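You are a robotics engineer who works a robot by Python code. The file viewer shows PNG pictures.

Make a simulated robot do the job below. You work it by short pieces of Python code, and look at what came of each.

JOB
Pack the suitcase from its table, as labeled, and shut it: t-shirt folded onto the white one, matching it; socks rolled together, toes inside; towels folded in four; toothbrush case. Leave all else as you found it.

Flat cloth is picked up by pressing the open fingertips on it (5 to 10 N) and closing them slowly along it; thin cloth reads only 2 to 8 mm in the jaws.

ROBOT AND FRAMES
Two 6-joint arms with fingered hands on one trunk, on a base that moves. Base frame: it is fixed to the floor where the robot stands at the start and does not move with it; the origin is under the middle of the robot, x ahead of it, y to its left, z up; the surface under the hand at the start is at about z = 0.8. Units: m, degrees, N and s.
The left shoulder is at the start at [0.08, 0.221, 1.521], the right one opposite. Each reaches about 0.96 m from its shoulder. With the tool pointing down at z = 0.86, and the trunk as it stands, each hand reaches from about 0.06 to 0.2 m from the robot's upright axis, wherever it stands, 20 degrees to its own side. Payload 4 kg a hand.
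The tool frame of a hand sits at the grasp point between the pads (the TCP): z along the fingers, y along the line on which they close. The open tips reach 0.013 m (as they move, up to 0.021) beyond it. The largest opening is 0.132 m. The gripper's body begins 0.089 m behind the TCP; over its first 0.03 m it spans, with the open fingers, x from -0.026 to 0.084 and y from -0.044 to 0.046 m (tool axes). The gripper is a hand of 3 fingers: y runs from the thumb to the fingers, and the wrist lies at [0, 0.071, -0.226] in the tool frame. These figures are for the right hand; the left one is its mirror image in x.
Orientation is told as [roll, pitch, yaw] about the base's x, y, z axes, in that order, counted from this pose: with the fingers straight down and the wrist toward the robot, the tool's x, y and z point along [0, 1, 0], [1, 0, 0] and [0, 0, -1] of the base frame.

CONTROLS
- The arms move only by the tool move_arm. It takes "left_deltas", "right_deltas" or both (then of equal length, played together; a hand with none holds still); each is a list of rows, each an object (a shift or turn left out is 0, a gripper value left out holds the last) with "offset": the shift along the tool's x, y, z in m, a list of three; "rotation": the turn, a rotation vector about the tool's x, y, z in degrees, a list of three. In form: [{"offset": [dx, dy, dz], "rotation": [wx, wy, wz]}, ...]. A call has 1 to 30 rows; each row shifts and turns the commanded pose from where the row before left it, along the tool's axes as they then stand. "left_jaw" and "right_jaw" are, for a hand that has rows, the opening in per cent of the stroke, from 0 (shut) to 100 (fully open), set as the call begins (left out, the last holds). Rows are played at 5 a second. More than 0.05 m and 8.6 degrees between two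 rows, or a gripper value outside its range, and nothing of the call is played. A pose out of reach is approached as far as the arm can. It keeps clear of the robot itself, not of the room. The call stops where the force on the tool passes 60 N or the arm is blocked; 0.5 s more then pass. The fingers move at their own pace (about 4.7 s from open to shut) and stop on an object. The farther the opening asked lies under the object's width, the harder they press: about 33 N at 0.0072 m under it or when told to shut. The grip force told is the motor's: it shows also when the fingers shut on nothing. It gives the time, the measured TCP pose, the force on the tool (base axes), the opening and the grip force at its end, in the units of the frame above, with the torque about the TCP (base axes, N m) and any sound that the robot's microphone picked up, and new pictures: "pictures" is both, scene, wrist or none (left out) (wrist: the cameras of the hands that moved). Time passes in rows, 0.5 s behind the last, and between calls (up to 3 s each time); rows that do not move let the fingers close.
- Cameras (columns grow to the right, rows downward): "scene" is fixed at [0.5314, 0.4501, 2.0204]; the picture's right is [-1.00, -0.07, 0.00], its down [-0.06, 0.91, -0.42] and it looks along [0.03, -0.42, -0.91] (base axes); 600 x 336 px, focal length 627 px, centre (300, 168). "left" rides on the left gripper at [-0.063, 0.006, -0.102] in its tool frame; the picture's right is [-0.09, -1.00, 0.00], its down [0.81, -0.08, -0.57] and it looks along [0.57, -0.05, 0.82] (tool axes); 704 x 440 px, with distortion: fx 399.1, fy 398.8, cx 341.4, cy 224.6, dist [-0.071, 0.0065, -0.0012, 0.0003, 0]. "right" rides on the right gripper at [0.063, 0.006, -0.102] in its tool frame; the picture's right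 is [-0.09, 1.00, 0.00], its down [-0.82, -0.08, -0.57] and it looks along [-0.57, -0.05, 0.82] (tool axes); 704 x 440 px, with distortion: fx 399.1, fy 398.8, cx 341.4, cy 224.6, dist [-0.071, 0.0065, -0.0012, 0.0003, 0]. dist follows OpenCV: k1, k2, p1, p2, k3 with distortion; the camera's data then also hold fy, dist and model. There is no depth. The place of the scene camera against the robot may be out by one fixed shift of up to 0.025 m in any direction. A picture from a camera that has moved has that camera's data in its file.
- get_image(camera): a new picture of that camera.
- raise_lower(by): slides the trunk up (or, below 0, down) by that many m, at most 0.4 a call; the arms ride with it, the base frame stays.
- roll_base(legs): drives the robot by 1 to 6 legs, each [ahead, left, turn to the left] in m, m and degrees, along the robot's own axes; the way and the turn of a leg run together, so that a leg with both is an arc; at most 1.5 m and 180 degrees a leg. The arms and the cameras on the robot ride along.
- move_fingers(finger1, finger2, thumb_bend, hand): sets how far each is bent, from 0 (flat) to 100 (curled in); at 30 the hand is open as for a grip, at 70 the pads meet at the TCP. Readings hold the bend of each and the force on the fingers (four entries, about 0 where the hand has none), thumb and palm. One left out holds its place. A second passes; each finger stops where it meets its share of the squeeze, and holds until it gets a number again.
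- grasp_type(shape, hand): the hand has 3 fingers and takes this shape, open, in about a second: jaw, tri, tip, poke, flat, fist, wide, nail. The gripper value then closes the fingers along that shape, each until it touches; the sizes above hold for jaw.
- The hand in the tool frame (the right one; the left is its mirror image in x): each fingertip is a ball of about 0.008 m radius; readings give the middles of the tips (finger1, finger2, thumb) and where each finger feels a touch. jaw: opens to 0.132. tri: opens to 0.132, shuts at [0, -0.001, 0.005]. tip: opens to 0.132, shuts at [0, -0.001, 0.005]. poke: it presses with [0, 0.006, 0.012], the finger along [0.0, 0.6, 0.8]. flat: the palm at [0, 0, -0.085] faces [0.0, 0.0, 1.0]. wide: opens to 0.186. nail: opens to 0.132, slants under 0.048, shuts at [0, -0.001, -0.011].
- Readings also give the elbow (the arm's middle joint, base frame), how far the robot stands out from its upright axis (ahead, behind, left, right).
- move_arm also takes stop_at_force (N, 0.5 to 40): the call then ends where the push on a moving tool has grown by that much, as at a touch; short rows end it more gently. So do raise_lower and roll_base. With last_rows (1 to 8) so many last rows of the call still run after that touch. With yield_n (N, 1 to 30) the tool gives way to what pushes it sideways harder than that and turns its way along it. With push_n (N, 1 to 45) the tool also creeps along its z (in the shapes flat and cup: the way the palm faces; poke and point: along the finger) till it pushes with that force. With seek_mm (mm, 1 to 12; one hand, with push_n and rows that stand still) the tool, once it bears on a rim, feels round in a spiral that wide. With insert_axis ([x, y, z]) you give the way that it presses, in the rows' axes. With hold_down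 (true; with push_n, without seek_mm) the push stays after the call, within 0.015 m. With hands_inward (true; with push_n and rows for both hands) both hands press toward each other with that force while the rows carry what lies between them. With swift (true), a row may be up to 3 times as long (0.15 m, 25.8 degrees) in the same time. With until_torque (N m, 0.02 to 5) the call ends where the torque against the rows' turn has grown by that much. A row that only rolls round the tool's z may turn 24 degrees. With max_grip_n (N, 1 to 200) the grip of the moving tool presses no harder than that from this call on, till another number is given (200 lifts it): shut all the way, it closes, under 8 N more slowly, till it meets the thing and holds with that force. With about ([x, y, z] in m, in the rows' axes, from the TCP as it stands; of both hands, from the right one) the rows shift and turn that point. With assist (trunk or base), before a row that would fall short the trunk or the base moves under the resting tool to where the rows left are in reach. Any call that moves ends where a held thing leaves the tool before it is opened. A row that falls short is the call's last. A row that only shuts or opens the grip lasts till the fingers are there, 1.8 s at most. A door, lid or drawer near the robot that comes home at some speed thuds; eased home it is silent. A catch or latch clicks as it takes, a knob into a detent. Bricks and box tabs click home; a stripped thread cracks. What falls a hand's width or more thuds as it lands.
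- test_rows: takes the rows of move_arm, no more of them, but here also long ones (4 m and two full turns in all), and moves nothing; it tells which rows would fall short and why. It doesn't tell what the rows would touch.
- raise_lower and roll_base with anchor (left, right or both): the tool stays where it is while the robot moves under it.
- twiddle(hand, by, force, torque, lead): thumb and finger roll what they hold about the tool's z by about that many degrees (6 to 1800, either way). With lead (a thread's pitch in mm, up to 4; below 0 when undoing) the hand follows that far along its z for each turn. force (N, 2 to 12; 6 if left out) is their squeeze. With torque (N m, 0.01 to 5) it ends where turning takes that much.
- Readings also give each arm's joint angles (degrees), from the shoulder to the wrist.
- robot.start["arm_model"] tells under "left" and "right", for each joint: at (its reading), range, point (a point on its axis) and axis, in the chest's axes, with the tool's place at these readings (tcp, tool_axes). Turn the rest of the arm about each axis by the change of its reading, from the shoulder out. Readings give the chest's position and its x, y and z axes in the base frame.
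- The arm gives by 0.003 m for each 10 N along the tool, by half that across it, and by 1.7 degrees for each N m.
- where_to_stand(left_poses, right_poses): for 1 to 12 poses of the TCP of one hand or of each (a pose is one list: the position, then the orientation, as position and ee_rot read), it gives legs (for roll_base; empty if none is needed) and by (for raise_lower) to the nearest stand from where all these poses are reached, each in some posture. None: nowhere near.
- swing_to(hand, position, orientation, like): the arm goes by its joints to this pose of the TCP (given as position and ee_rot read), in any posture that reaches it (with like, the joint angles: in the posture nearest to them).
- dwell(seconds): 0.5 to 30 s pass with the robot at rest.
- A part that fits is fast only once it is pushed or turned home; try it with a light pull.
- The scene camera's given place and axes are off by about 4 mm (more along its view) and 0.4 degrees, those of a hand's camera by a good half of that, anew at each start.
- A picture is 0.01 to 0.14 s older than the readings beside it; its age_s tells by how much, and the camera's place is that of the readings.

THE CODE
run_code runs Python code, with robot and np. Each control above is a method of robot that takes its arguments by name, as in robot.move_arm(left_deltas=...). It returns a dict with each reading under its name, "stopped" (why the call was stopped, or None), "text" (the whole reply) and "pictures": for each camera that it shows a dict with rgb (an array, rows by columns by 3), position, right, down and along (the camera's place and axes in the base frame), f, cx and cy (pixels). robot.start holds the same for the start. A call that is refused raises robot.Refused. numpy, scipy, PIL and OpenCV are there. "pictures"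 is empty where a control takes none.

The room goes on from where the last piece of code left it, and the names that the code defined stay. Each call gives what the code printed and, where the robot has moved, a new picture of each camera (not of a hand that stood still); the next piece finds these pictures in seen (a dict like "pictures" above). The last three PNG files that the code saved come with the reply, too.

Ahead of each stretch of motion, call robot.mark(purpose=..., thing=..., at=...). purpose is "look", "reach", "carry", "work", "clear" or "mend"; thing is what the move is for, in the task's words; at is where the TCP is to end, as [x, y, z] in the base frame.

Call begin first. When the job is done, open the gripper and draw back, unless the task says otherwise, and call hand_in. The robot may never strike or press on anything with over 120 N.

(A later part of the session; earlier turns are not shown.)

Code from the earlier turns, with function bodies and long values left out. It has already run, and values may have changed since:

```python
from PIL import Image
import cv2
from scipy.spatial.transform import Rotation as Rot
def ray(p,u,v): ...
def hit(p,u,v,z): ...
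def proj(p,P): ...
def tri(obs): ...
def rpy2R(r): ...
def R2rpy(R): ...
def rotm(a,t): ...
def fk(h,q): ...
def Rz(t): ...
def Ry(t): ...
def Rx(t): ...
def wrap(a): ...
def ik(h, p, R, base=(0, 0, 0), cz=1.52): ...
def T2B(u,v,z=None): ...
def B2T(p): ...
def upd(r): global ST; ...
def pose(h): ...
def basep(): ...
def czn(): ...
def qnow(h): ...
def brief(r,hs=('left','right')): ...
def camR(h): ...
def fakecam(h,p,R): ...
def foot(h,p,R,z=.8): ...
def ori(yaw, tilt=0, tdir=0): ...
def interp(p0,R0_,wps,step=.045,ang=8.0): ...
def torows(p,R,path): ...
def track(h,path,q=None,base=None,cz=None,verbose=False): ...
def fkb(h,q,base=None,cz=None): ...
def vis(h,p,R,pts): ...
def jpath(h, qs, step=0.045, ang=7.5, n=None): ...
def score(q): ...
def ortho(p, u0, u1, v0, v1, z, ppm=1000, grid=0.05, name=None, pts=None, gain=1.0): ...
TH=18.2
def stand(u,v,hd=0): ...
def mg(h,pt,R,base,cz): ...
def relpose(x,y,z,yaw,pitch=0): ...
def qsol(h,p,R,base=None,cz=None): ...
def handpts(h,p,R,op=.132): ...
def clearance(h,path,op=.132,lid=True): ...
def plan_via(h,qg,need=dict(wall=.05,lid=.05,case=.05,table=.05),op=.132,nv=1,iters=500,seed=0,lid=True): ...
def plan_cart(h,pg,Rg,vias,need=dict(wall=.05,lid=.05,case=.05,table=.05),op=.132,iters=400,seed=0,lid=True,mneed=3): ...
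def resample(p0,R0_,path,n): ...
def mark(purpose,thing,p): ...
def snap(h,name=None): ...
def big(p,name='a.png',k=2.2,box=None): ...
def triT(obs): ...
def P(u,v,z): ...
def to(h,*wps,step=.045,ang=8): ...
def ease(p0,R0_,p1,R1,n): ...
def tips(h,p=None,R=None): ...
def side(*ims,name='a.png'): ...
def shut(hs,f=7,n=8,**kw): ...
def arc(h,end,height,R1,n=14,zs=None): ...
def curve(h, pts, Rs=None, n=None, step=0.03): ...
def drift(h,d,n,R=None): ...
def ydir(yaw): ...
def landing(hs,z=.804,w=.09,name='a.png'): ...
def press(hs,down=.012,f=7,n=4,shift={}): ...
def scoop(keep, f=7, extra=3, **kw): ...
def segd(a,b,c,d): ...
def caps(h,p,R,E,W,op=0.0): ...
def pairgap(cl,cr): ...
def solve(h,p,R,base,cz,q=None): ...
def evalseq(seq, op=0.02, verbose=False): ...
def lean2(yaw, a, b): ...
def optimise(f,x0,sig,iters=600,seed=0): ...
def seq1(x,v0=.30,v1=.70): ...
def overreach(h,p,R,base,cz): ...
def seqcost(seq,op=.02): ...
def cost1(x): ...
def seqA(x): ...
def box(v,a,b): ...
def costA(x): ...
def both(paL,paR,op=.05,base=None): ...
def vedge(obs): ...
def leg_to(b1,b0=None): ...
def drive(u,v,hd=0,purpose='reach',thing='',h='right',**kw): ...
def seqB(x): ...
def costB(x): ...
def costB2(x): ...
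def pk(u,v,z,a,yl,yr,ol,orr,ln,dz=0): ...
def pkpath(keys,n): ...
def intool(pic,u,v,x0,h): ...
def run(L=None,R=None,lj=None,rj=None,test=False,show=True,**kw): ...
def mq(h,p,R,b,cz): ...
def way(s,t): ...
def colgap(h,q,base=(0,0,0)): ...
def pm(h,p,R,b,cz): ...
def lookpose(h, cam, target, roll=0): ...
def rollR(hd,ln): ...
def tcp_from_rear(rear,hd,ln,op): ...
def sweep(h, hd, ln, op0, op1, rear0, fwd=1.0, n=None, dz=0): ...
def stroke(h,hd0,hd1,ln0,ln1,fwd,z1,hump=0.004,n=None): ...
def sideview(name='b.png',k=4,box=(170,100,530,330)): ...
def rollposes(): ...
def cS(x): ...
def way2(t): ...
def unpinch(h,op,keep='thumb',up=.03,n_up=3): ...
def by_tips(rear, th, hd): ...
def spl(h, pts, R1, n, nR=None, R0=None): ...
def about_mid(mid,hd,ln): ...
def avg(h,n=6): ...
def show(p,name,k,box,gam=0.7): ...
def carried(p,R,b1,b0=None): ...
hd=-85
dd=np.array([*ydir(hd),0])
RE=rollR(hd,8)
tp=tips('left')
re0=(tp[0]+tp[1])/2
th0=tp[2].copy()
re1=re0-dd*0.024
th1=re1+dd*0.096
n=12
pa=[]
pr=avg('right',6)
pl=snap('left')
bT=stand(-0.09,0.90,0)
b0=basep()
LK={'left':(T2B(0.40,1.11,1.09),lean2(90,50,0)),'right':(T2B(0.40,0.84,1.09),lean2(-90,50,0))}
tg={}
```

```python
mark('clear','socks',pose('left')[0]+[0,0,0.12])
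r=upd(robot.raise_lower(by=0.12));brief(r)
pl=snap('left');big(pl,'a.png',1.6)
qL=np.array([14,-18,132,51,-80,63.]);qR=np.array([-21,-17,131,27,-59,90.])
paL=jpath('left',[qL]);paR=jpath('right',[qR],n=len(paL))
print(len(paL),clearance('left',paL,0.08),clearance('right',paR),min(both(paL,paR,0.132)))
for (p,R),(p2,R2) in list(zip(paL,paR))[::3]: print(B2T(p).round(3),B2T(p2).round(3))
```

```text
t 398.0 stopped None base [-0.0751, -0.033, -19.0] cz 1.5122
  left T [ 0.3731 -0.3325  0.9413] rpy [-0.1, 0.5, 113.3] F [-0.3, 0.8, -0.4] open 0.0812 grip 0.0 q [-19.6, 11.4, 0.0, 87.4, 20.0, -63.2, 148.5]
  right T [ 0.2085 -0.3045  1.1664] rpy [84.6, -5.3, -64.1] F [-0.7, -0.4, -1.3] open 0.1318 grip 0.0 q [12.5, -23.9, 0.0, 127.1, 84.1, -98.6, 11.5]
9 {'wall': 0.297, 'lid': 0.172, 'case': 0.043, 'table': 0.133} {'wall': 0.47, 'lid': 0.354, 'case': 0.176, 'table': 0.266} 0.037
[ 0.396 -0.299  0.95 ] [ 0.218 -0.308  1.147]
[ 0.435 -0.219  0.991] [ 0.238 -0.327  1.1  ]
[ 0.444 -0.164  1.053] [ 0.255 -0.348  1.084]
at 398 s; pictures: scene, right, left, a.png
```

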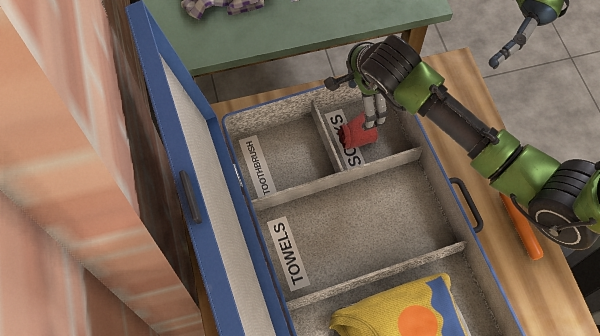

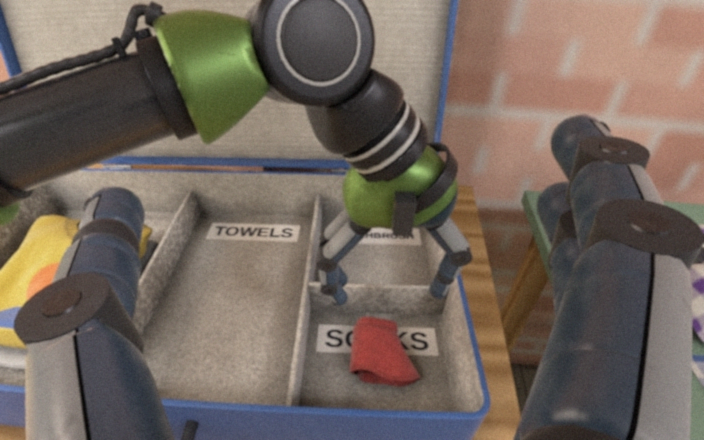

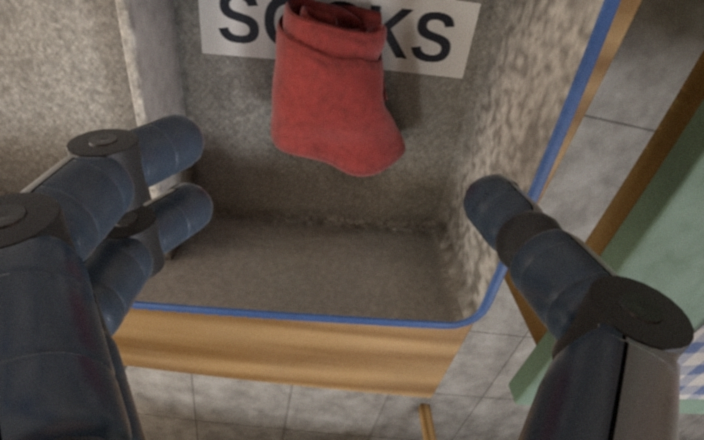

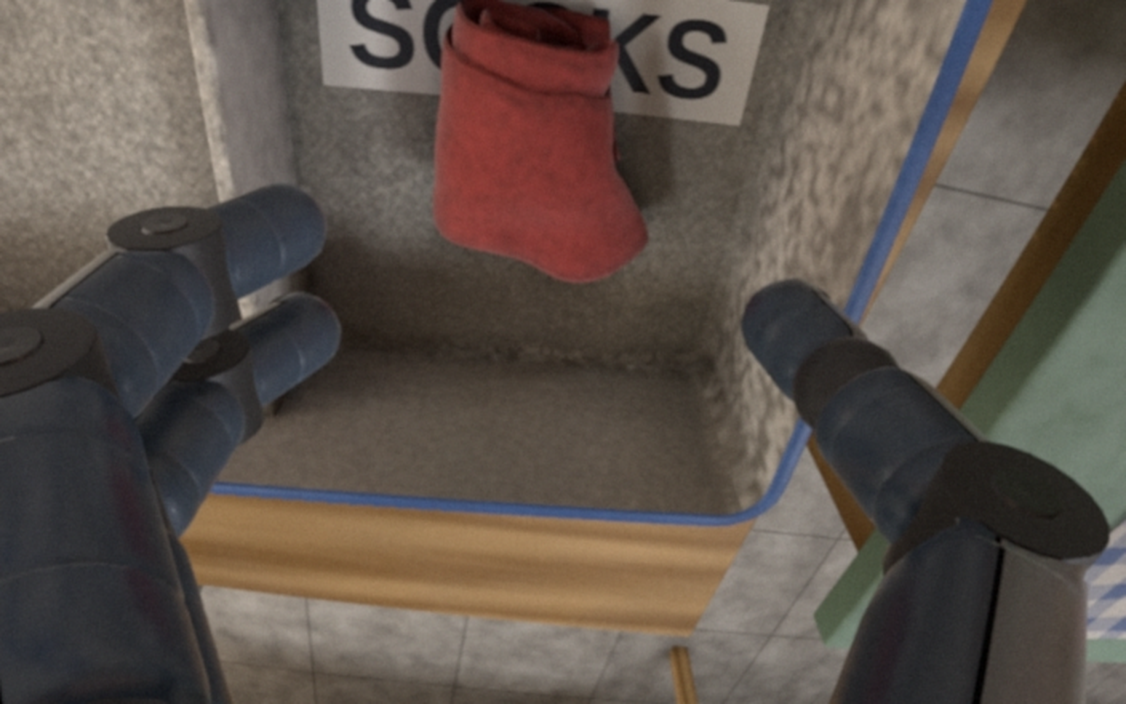

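```python
mark('reach','towels',paL[-1][0])
r=run(L=paL,R=paR,lj=0.10/0.132*100,rj=0.10/0.132*100)
plS=snap('left');big(plS,'c.png',1.8)
bm=stand(-0.20,0.35,-12);b1=stand(-0.10,0.90,0)
l=carried(*pose('left'),b1);print(B2T(l[0]))
mark('reach','towels',l[0])
r=upd(robot.roll_base(legs=[leg_to(bm),leg_to(b1,bm)]));brief(r)
print(B2T([*basep()[:2],0])[:2],basep()[2]-TH)
pr=avg('right',3);pl=avg('left',3)
for p in(pr,pl):p['rgb']=p['rgb'].astype(np.uint8)
big(pl,'a.png',2);big(pr,'b.png',2)
```

```text
t 400.5 stopped None base [-0.0751, -0.033, -19.0] cz 1.5122
  left T [ 0.4381 -0.1381  1.1031] rpy [-50.1, -0.4, 70.5] F [0.9, 1.4, 0.3] open 0.1008 grip 0.1 q [13.7, -18.1, 0.0, 132.2, 50.9, -79.9, 63.2]
  right T [ 0.2734 -0.3507  1.103 ] rpy [50.3, 0.0, -109.2] F [0.5, 0.8, 0.1] open 0.0995 grip 0.0 q [-20.9, -17.3, 0.0, 131.3, 26.8, -59.0, 89.8]
[0.3927 1.1105 1.1031]
t 406.1 stopped None base [-0.3763, 0.8333, 18.5] cz 1.5122
  left T [0.3924 1.1157 1.104 ] rpy [-50.1, -0.5, 107.9] F [-1.2, 2.2, 1.0] open 0.1008 grip 0.0 q [13.7, -18.2, 0.0, 132.3, 50.9, -80.0, 63.3]
  right T [0.3905 0.8465 1.1028] rpy [50.1, 0.2, -71.8] F [-0.6, 1.1, 0.6] open 0.0995 grip 0.1 q [-20.7, -17.3, 0.0, 131.4, 27.2, -59.2, 89.7]
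[-0.0972  0.9091] 0.3000000000000007
at 406 s; pictures: scene, right, left, c.png, a.png, b.png
```

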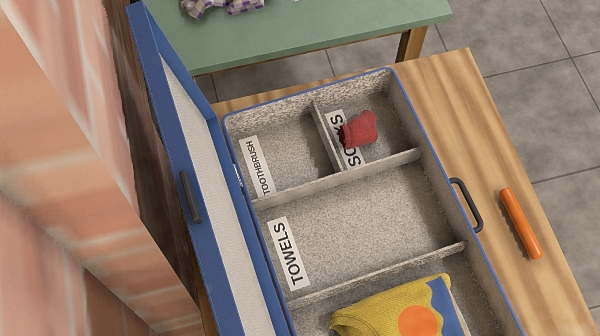

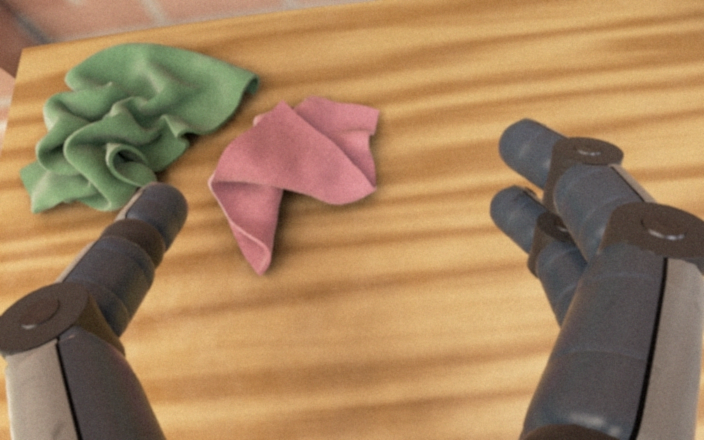

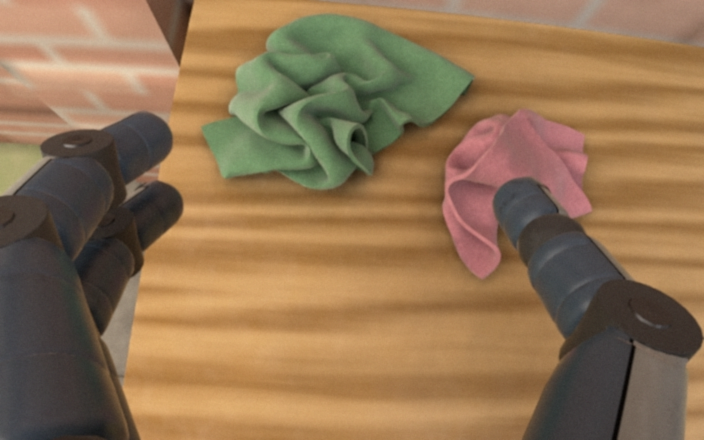

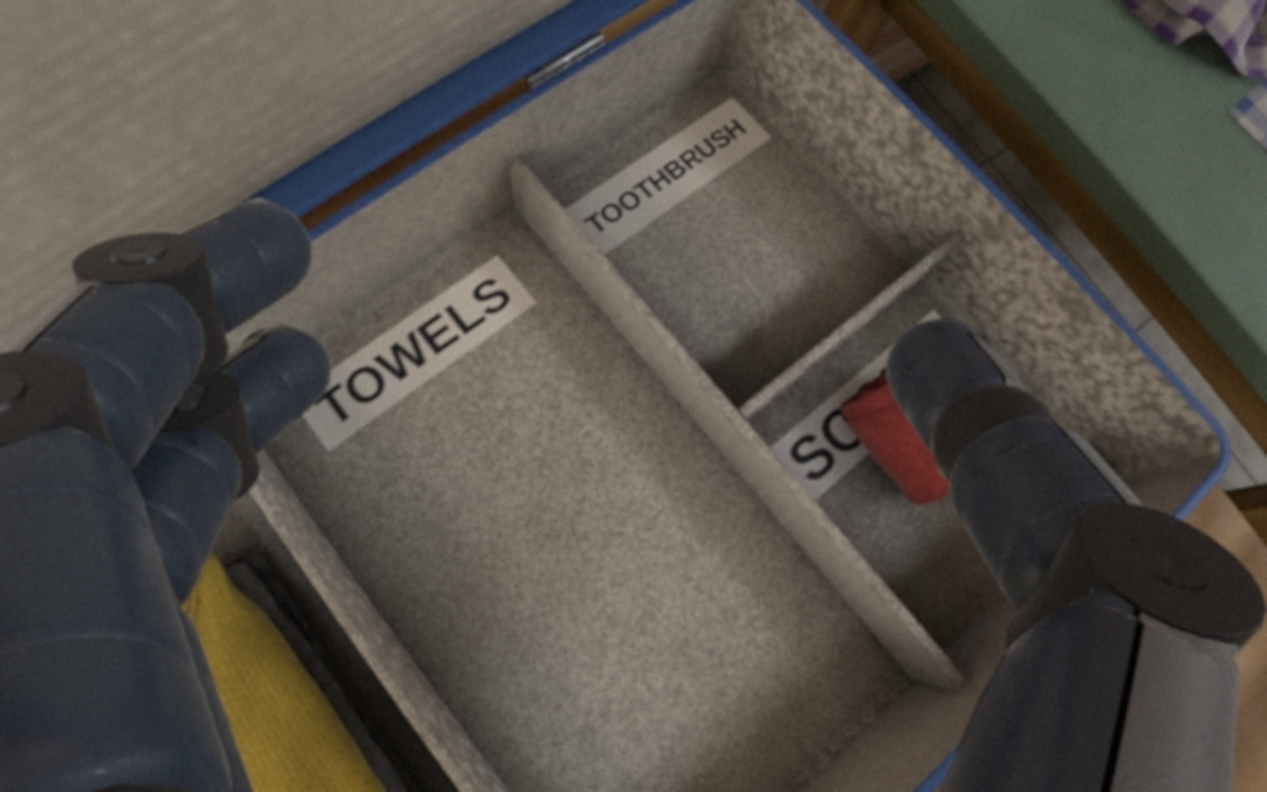

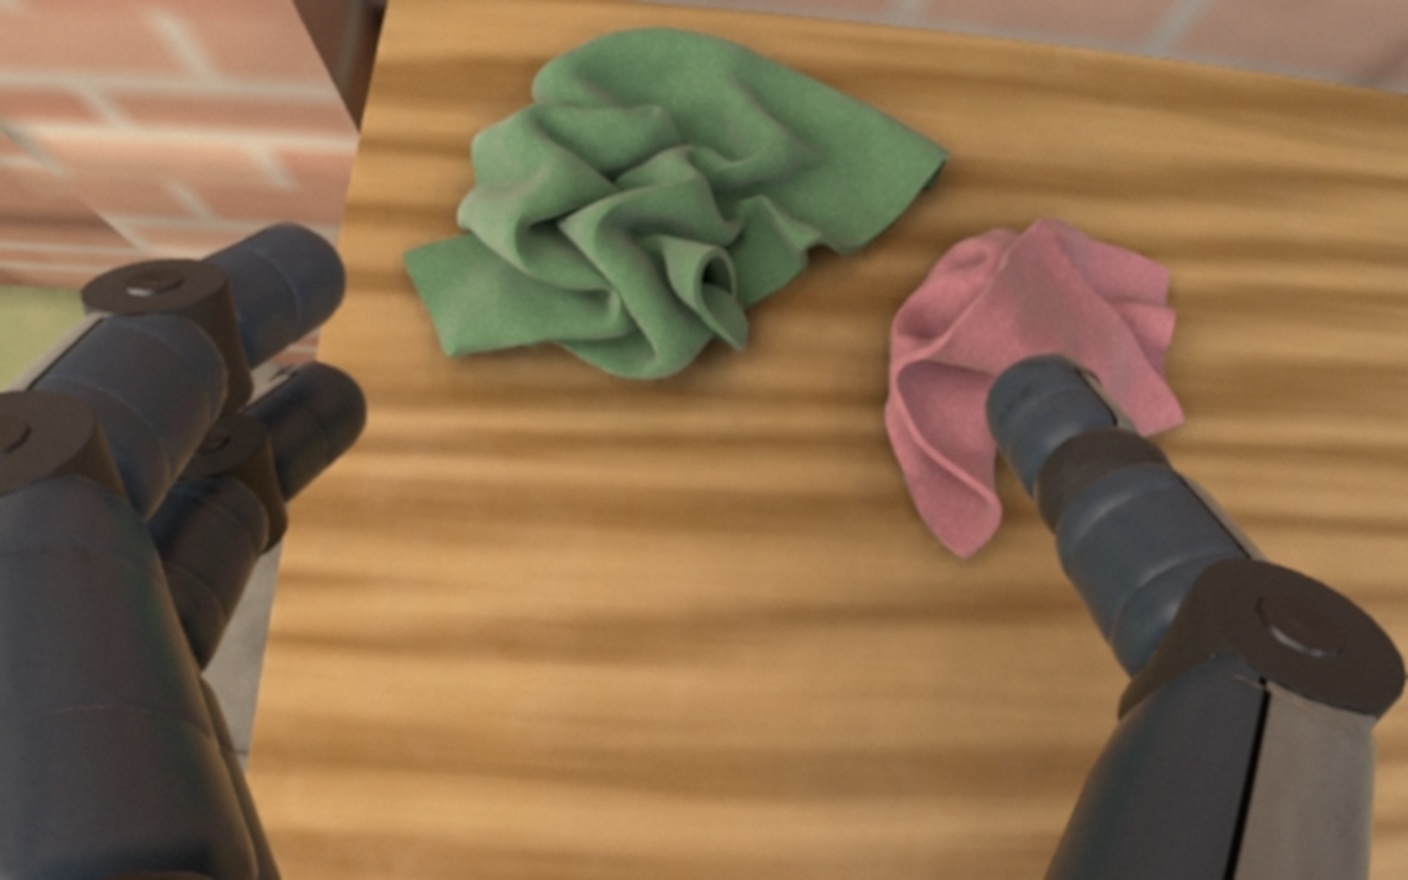

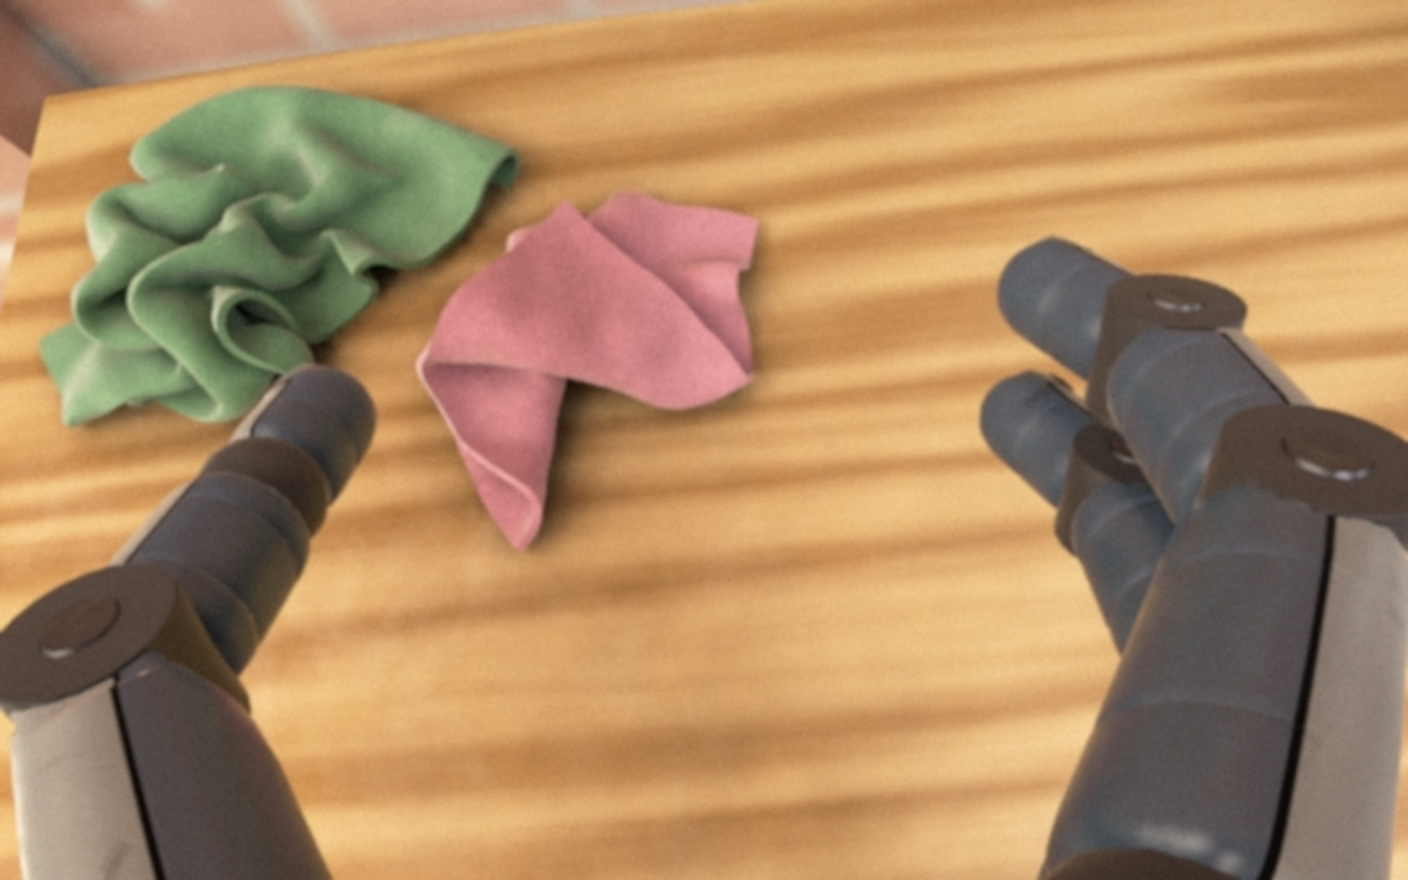

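```python
pr=avg('right',8);pl=avg('left',8)
PL0,PR0=pl,pr
def crop(p,k,box,gam=0.9):
    a=p['rgb'][box[1]:box[3],box[0]:box[2]].astype(np.float32)/255
    a=cv2.resize(a,None,fx=k,fy=k,interpolation=cv2.INTER_CUBIC);a=a+1.0*(a-cv2.GaussianBlur(a,(0,0),k*1.5))
    return Image.fromarray((np.clip(a,0,1)**gam*255).astype(np.uint8))
side(crop(pl,4,(430,90,610,290)),crop(pr,4,(200,85,390,285)),name='a.png')
crop(pl,5,(195,5,485,200)).save('b.png');crop(pr,5,(10,30,270,220)).save('c.png')
```

```text
at 406 s; pictures: a.png, b.png, c.png
```

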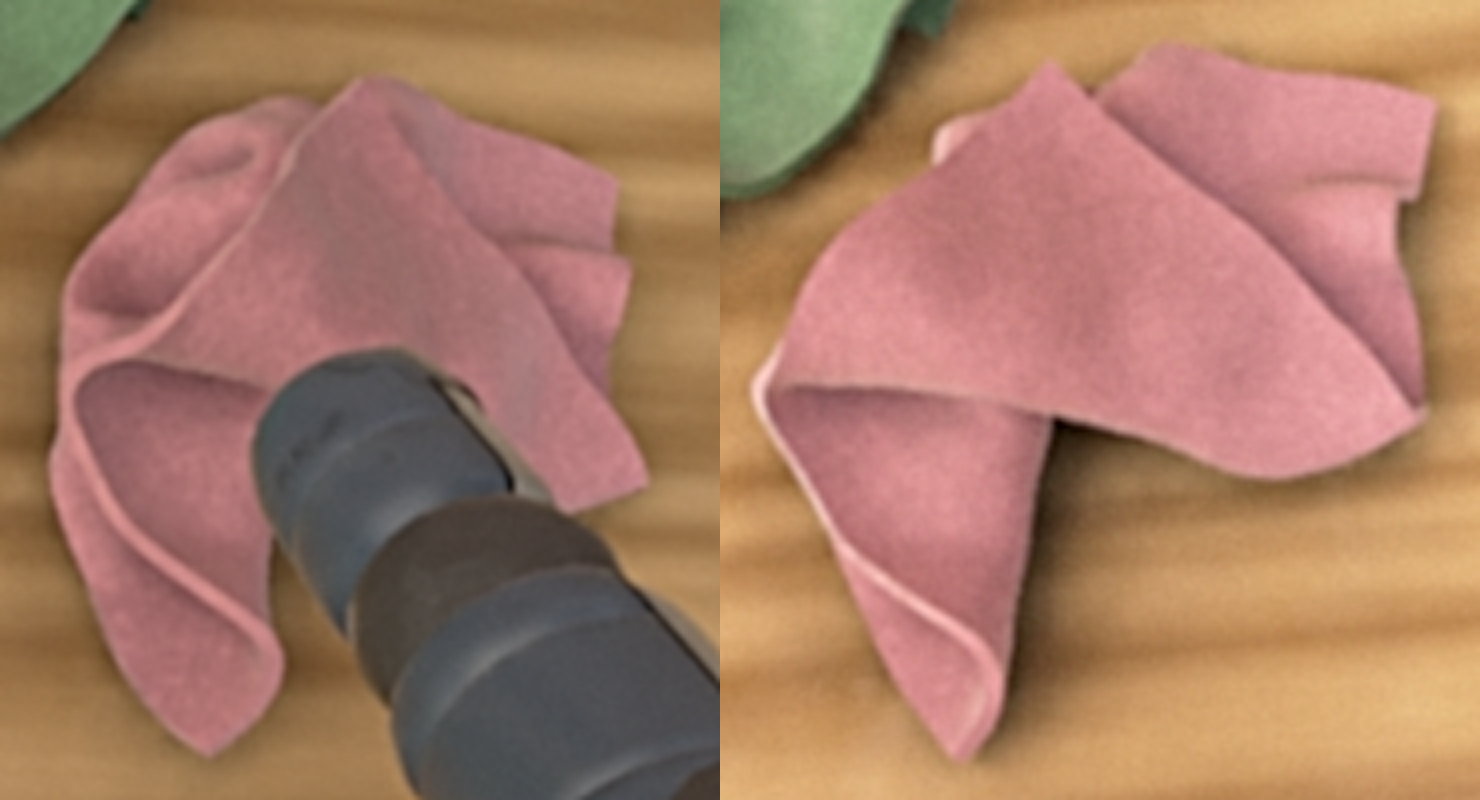

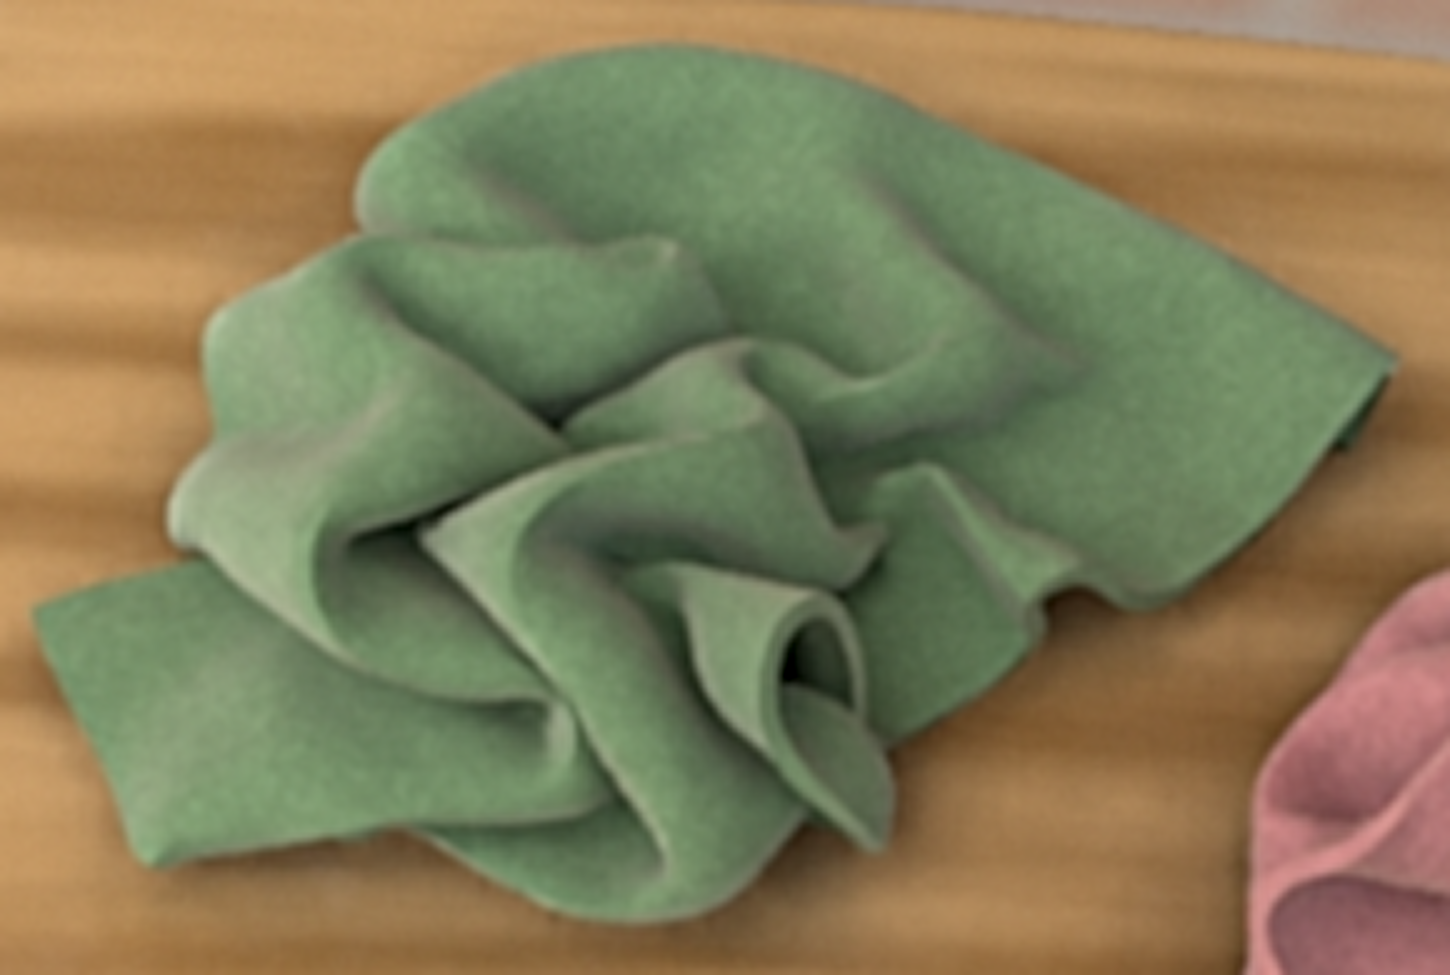

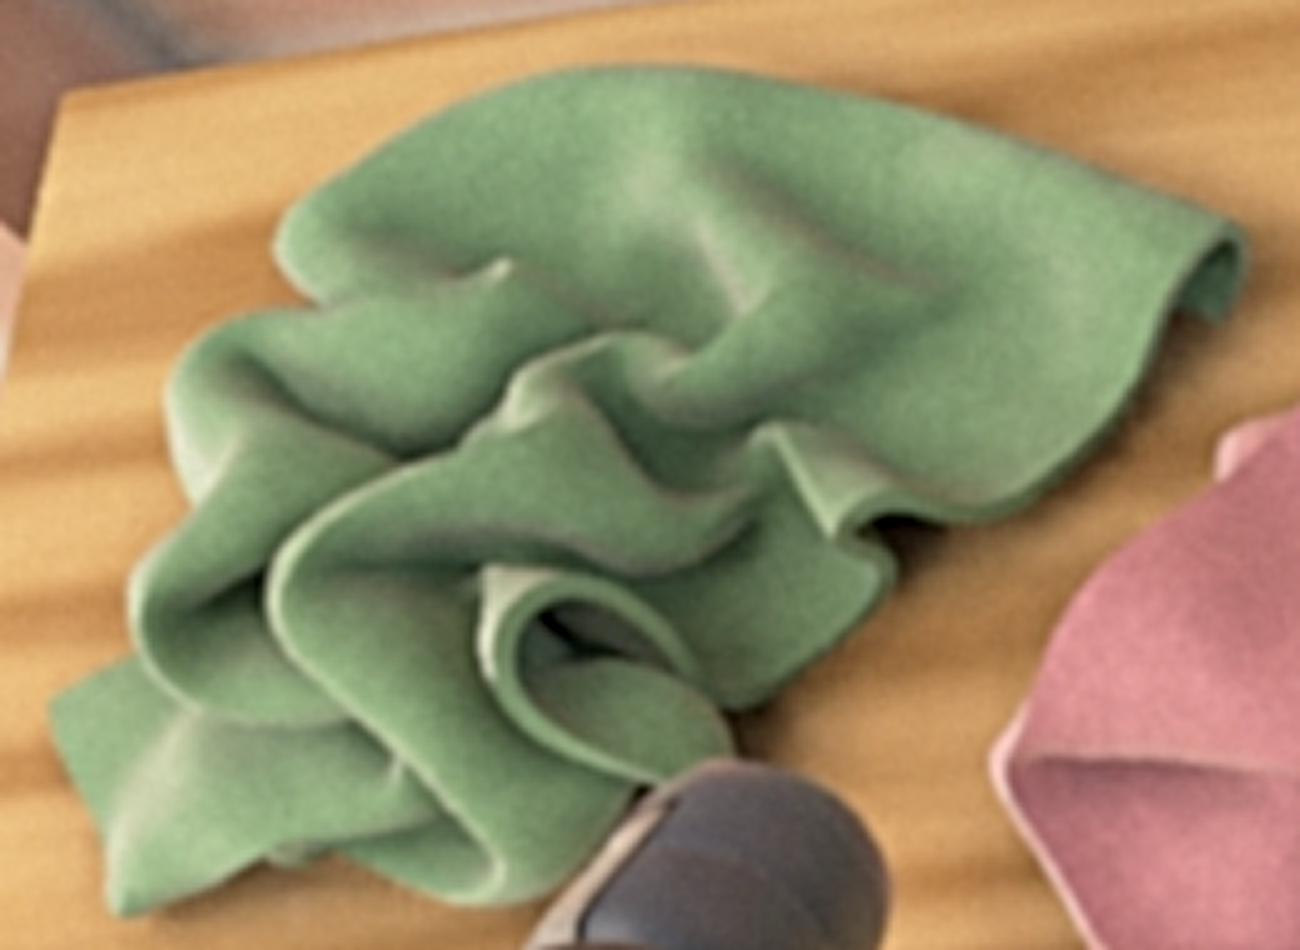

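```python
def L4(x,y): return (pl,430+x/4,90+y/4)
def R4(x,y): return (pr,200+(x-720)/4,85+y/4)
for nm,a,b in [('P1',(362,78),(1050,62)),('P2',(208,755),(962,760)),('P3',(618,180),(1437,102)),('F',(647,485),(1422,412)),('pleat',(632,262),(1398,205)),('peak',(70,385),(758,385))]:
    print(nm,triT([L4(*a),R4(*b)]))
def L5(x,y): return (pl,195+x/5,5+y/5)
def R5(x,y): return (pr,10+x/5,30+y/5)
for nm,a,b in [('Ga',(35,610),(48,708)),('Gb',(152,865),(122,912)),('Gfold',(1393,358),(1232,222)),('G3',(1345,452),(1218,322)),('Gpleat',(1030,600),(832,535)),('tube',(815,595),(560,575))]:
    print(nm,triT([L5(*a),R5(*b)]))
print('G2',B2T(hit(*L5(875,852),0.805)),B2T(hit(*L5(875,852),0.82)))
a=ortho(dict(pr,rgb=pr['rgb'].astype(np.uint8)),0.38,0.68,0.75,1.05,0.81,ppm=3000,grid=0.02);a.save('a.png')
```

```text
P1 (array([0.5931, 0.9159, 0.8537]), [0.0016, 0.0016])
P2 (array([0.4147, 0.9508, 0.8155]), [0.0001, 0.0001])
P3 (array([0.5944, 0.8132, 0.8128]), [0.0014, 0.0014])
F (array([0.4946, 0.8259, 0.8266]), [0.0002, 0.0002])
pleat (array([0.5551, 0.8275, 0.8323]), [0.0032, 0.0032])
peak (array([0.5069, 0.9954, 0.845 ]), [0.0036, 0.0036])
Ga (array([0.566 , 1.263 , 0.8079]), [0.0017, 0.0017])
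Gb (array([0.5068, 1.2277, 0.8121]), [0.0003, 0.0003])
Gfold (array([0.6529, 0.9533, 0.822 ]), [0.0014, 0.0014])
G3 (array([0.6355, 0.9606, 0.8078]), [0.0013, 0.0013])
Gpleat (array([0.5746, 1.0422, 0.8319]), [0.001, 0.001])
tube (array([0.5582, 1.0912, 0.8558]), [0.0008, 0.0008])
G2 [0.5249 1.071  0.805 ] [0.5188 1.0728 0.82  ]
at 406 s; pictures: a.png
```

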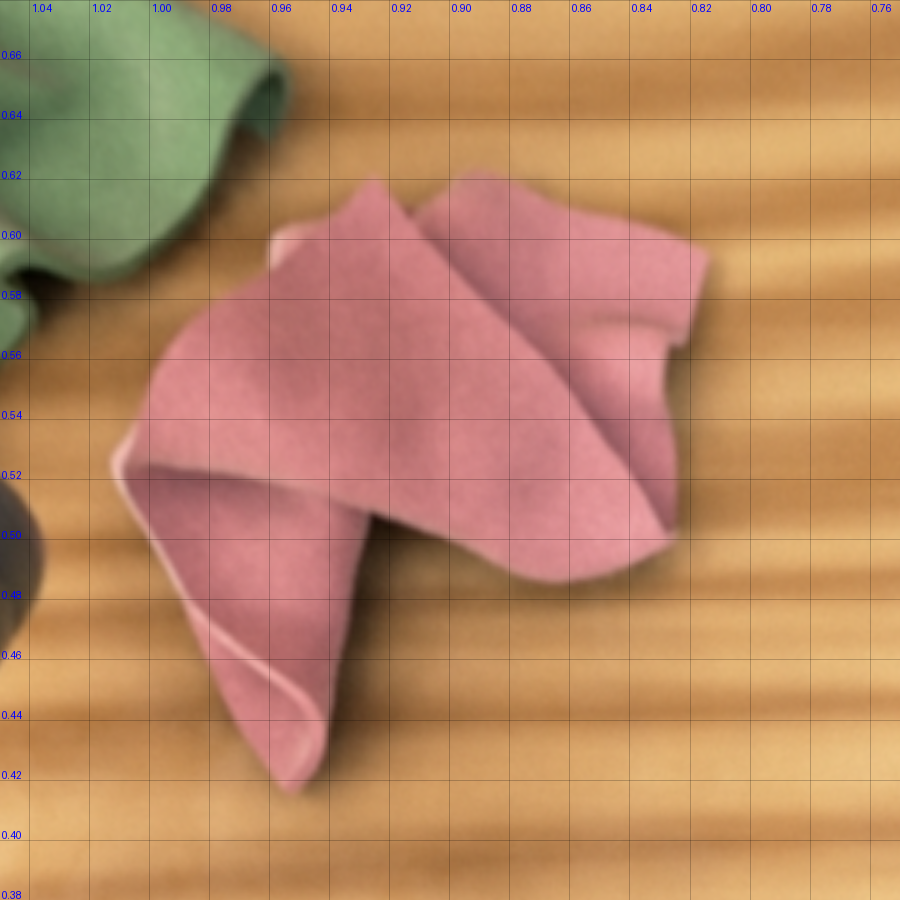

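```python
def edge_pose(E,yaw,fo,ti,zf,zt):
    # two fingers fo outside the edge point E (yaw = outward direction), thumb ti inside
    n_=ydir(yaw);f=np.array([*(np.array(E)+n_*fo),zf]);t=np.array([*(np.array(E)-n_*ti),zt])
    p,R=by_tips(f,t,yaw+180);return p,R,np.linalg.norm(f-t)-0.016,f,t
gR=edge_pose((0.582,0.904),-50,0.017,0.028,0.836,0.862)
gL=edge_pose((0.429,0.962),125,0.016,0.032,0.8085,0.812)
print(B2T(gR[0]),gR[2],B2T(gL[0]),gL[2],both([gL[:2]],[gR[:2]],0.04))
for st in [(-0.06,0.86,22),(-0.05,0.84,15),(-0.04,0.86,10),(-0.07,0.90,15),(-0.06,0.84,30)]:
    for cz in(1.33,1.40,1.46):
        b=stand(*st)
        print(st,cz,round(pm('right',gR[0],gR[1],b,cz)),round(pm('left',gL[0],gL[1],b,cz)),[o[0].round(0) for o in ik('right',gR[0],gR[1],b,cz) if o[0][4]<0 and abs(o[0][0])<125],[o[0].round(0) for o in ik('left',gL[0],gL[1],b,cz) if o[0][4]<0 and abs(o[0][0])<125])
```

```text
[0.5801 0.9063 0.8533] 0.03597114584074525 [0.4334 0.9557 0.8152] 0.032127435003332594 unreachable
(-0.06, 0.86, 22) 1.33 -4 38 [array([  14.,   38.,   51.,   66., -119.,   77.])] [array([-30.,  13.,  94.,  32., -75., 134.])]
(-0.06, 0.86, 22) 1.4 -1 42 [array([  14.,   45.,   25.,   59., -111.,   59.])] [array([-30.,  12.,  84.,  34., -66., 128.])]
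(-0.06, 0.86, 22) 1.46 -44 43 [] [array([-30.,  13.,  72.,  37., -57., 121.])]
(-0.05, 0.84, 15) 1.33 1 37 [array([   3.,   43.,   41.,   65., -114.,   74.])] [array([-21.,   7., 102.,  32., -78., 133.])]
(-0.05, 0.84, 15) 1.4 -38 39 [] [array([-21.,   5.,  92.,  34., -68., 127.])]
(-0.05, 0.84, 15) 1.46 -48 40 [] [array([-21.,   6.,  81.,  37., -60., 120.])]
(-0.04, 0.86, 10) 1.33 0 36 [array([  -1.,   45.,   38.,   64., -115.,   72.])] [array([-19.,   3., 107.,  31., -77., 136.])]
(-0.04, 0.86, 10) 1.4 -40 36 [] [array([-19.,   1.,  97.,  33., -67., 130.])]
(-0.04, 0.86, 10) 1.46 -49 37 [] [array([-19.,   2.,  86.,  35., -59., 124.])]
(-0.07, 0.9, 15) 1.33 -3 33 [array([   9.,   47.,   35.,   62., -118.,   68.])] [array([-29.,  11.,  96.,  29., -73., 139.])]
(-0.07, 0.9, 15) 1.4 -41 39 [] [array([-29.,  10.,  86.,  31., -63., 133.])]
(-0.07, 0.9, 15) 1.46 -51 42 [] [array([-29.,  11.,  74.,  34., -55., 126.])]
(-0.06, 0.84, 30) 1.33 -5 39 [array([  22.,   33.,   59.,   68., -120.,   81.])] [array([-35.,  17.,  88.,  33., -76., 130.])]
(-0.06, 0.84, 30) 1.4 1 44 [array([  22.,   36.,   42.,   61., -114.,   66.])] [array([-35.,  17.,  77.,  36., -66., 123.])]
(-0.06, 0.84, 30) 1.46 -38 41 [] [array([-35.,  18.,  65.,  39., -58., 116.])]
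at 406 s; pictures: none, as the robot has not moved
```

```python
def tip_pose(f,yaw,ln,op,side=0):
    # middle of the two finger tips at f; they lie toward yaw from the thumb; ln>0: thumb higher; side: fingers lean toward yaw+90
    R=rotm(Rz(TH+yaw)@np.array([1.,0,0]),np.radians(side))@rollR(yaw+180,ln)
    return T2B(*f)-R@np.array([0,op/2+.008,.005]),R
for sd in(0,12,-12):
    p,R=tip_pose((0.59,0.885,0.836),-62,20,0.045,sd);print(sd,(Rz(-TH)@R[:,2]).round(2))
    for st in [(-0.05,0.84,15),(-0.04,0.86,10),(-0.04,0.80,10),(-0.06,0.84,22)]:
        print('  ',st,[round(pm('right',p,R,stand(*st),cz)) for cz in(1.36,1.42,1.48,1.512)])
```

```text
0 [-0.16  0.3  -0.94]
   (-0.05, 0.84, 15) [11, 14, -37, -42]
   (-0.04, 0.86, 10) [11, 11, -38, -44]
   (-0.04, 0.8, 10) [17, 3, -42, -47]
   (-0.06, 0.84, 22) [9, 15, 1, -39]
12 [ 0.01  0.39 -0.92]
   (-0.05, 0.84, 15) [14, 20, 10, -2]
   (-0.04, 0.86, 10) [14, 19, 8, -35]
   (-0.04, 0.8, 10) [20, 23, 1, -39]
   (-0.06, 0.84, 22) [12, 17, 18, 5]
-12 [-0.33  0.21 -0.92]
   (-0.05, 0.84, 15) [10, -37, -47, -53]
   (-0.04, 0.86, 10) [7, -38, -48, -54]
   (-0.04, 0.8, 10) [-2, -43, -52, -58]
   (-0.06, 0.84, 22) [8, 0, -43, -49]
at 406 s; pictures: none, as the robot has not moved
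```

```python
r=drive(-0.055,0.83,15,'reach','towels','right')
mark('reach','towels',pose('right')[0]+[0,0,-0.07]);r=upd(robot.raise_lower(by=-0.07));brief(r)
nR=np.array([*ydir(-62),0])
fR=np.array([0.580,0.902,0.836])+nR*0.028
hR=tip_pose(fR+[0,0,0.03]+nR*0.005,-62,20,0.05,12)
hL=(gL[0]+[0,0,0.075],gL[1])
def goto(h,tgt,q=None,n=None):
    o=min([o for o in ik(h,*tgt,basep(),czn())],key=lambda o:np.abs(o[0]-(qnow(h) if q is None else q)).sum())
    pa=jpath(h,[o[0]],n=n);m=len(pa)
    # fade the model's end error out
    dp=tgt[0]-pa[-1][0];dR=Rot.from_matrix(tgt[1]@pa[-1][1].T).as_rotvec()
    return [(p+dp*(i+1)/m,Rot.from_rotvec(dR*(i+1)/m).as_matrix()@R) for i,(p,R) in enumerate(pa)]
paR=goto('right',hR);paL=goto('left',hL);n=max(len(paR),len(paL),12);paR=goto('right',hR,n=n);paL=goto('left',hL,n=n)
print(n,track('right',paR),track('left',paL),both(paL,paR,0.07),clearance('right',paR,0.07))
for (p,R),(p2,R2) in list(zip(paL,paR))[::2]: print(B2T(p).round(3),B2T(p2).round(3))
```

```text
t 408.2 stopped None base [-0.3106, 0.7674, 33.2] cz 1.5122
  left T [0.3645 1.1567 1.1037] rpy [-50.1, -0.4, 122.6] F [-1.5, 2.1, 0.4] open 0.1008 grip 0.1 q [13.7, -18.1, 0.0, 132.3, 50.8, -80.0, 63.4]
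  right T [0.431  0.8959 1.1032] rpy [50.1, 0.1, -57.1] F [0.0, 0.9, 0.3] open 0.0995 grip 0.0 q [-20.7, -17.3, 0.0, 131.4, 27.2, -59.2, 89.7]
  base T [-0.0554  0.826 ] 15.0
t 409.8 stopped None base [-0.3106, 0.7674, 33.2] cz 1.442
  left T [0.3652 1.1561 1.0341] rpy [-50.1, -0.4, 122.6] F [-1.5, 1.7, 0.7] open 0.1008 grip 0.0 q [13.6, -18.1, 0.0, 132.4, 50.8, -80.0, 63.5]
  right T [0.431  0.8955 1.0335] rpy [50.1, 0.2, -57.1] F [-0.2, 1.1, 0.8] open 0.0995 grip 0.0 q [-20.7, -17.3, 0.0, 131.5, 27.1, -59.3, 89.8]
12 {'margin': np.float64(19.6), 'jump': np.float64(6.7), 'umax': np.float64(0.672), 'q': array([  2.,  28.,  58.,  60., -95.,  68.])} {'margin': np.float64(17.5), 'jump': np.float64(6.0), 'umax': np.float64(0.513), 'q': array([-19.,   6.,  96.,  34., -74., 128.])} [0.087, 0.077, 0.067, 0.06, 0.054, 0.046, 0.039, 0.034, 0.033, 0.037, 0.044, 0.055] {'wall': 0.128, 'lid': 0.432, 'case': 0.47, 'table': 0.046}
[0.374 1.147 1.017] [0.443 0.901 1.01 ]
[0.39  1.126 0.986] [0.468 0.91  0.964]
[0.405 1.098 0.958] [0.496 0.916 0.92 ]
[0.417 1.065 0.933] [0.523 0.918 0.889]
[0.426 1.026 0.913] [0.547 0.913 0.873]
[0.432 0.981 0.897] [0.569 0.904 0.875]
at 410 s; pictures: scene, right, left
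```

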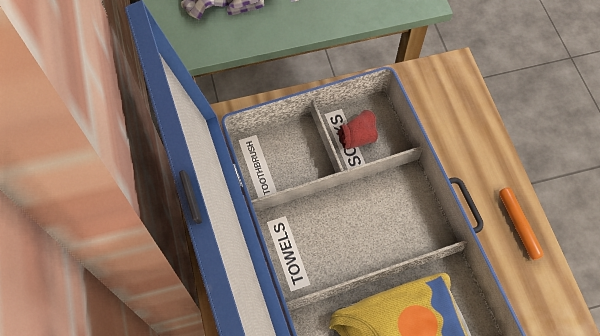

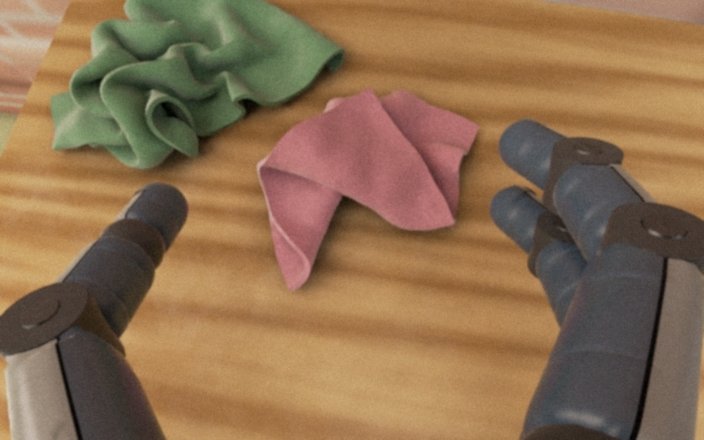

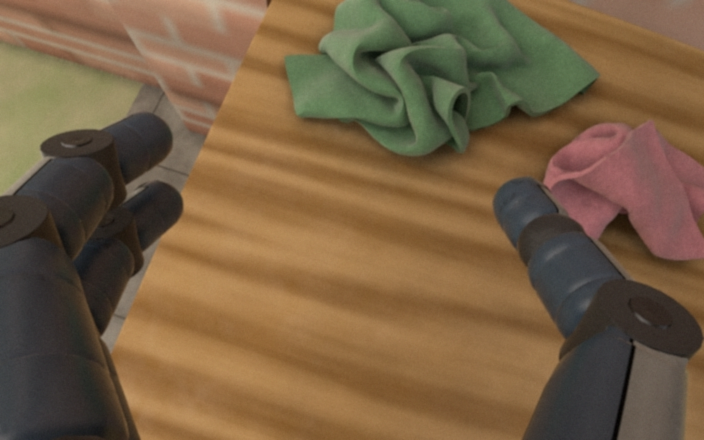

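```python
aR=B2T(hR[0]);aL=B2T(hL[0])
paR=spl('right',[(0.53,0.895,0.97),aR],hR[1],13,12);paL=spl('left',[(0.41,1.04,0.96),aL],hL[1],13,12)
print(track('right',paR),track('left',paL),both(paL,paR,0.07))
mark('reach','towels',hR[0])
r=run(L=paL,R=paR,lj=0.034/0.132*100,rj=0.05/0.132*100)
pr=avg('right',3);pl=avg('left',3)
show(pr,'b.png',2,(0,0,704,440),0.9);show(pl,'a.png',2,(0,0,704,440),0.9)
print(tips('right'),tips('left'))
```

```text
{'margin': np.float64(17.9), 'jump': np.float64(9.5), 'umax': np.float64(0.672), 'q': array([  2.,  28.,  58.,  60., -95.,  68.])} {'margin': np.float64(15.7), 'jump': np.float64(7.3), 'umax': np.float64(0.513), 'q': array([-19.,   6.,  96.,  34., -74., 128.])} [0.086, 0.075, 0.064, 0.056, 0.049, 0.044, 0.041, 0.04, 0.04, 0.041, 0.043, 0.047, 0.055]
t 413.7 stopped None base [-0.3106, 0.7674, 33.2] cz 1.442
  left T [0.4331 0.9556 0.8899] rpy [-0.1, 4.0, 143.2] F [0.3, 1.6, -0.7] open 0.0341 grip 0.0 q [-19.8, 6.1, 0.0, 96.5, 33.7, -73.7, 128.7]
  right T [0.5798 0.8971 0.881 ] rpy [12.9, 19.4, -39.4] F [0.3, -0.1, -0.1] open 0.0496 grip 0.1 q [2.5, 27.7, 0.0, 58.5, 59.9, -95.6, 68.2]
[[0.607  0.8786 0.8686]
 [0.587  0.8678 0.8633]
 [0.5626 0.9252 0.8888]] [[0.4301 0.9824 0.8843]
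 [0.4091 0.9688 0.8829]
 [0.4485 0.9347 0.8881]]
at 414 s; pictures: scene, right, left, b.png, a.png
```

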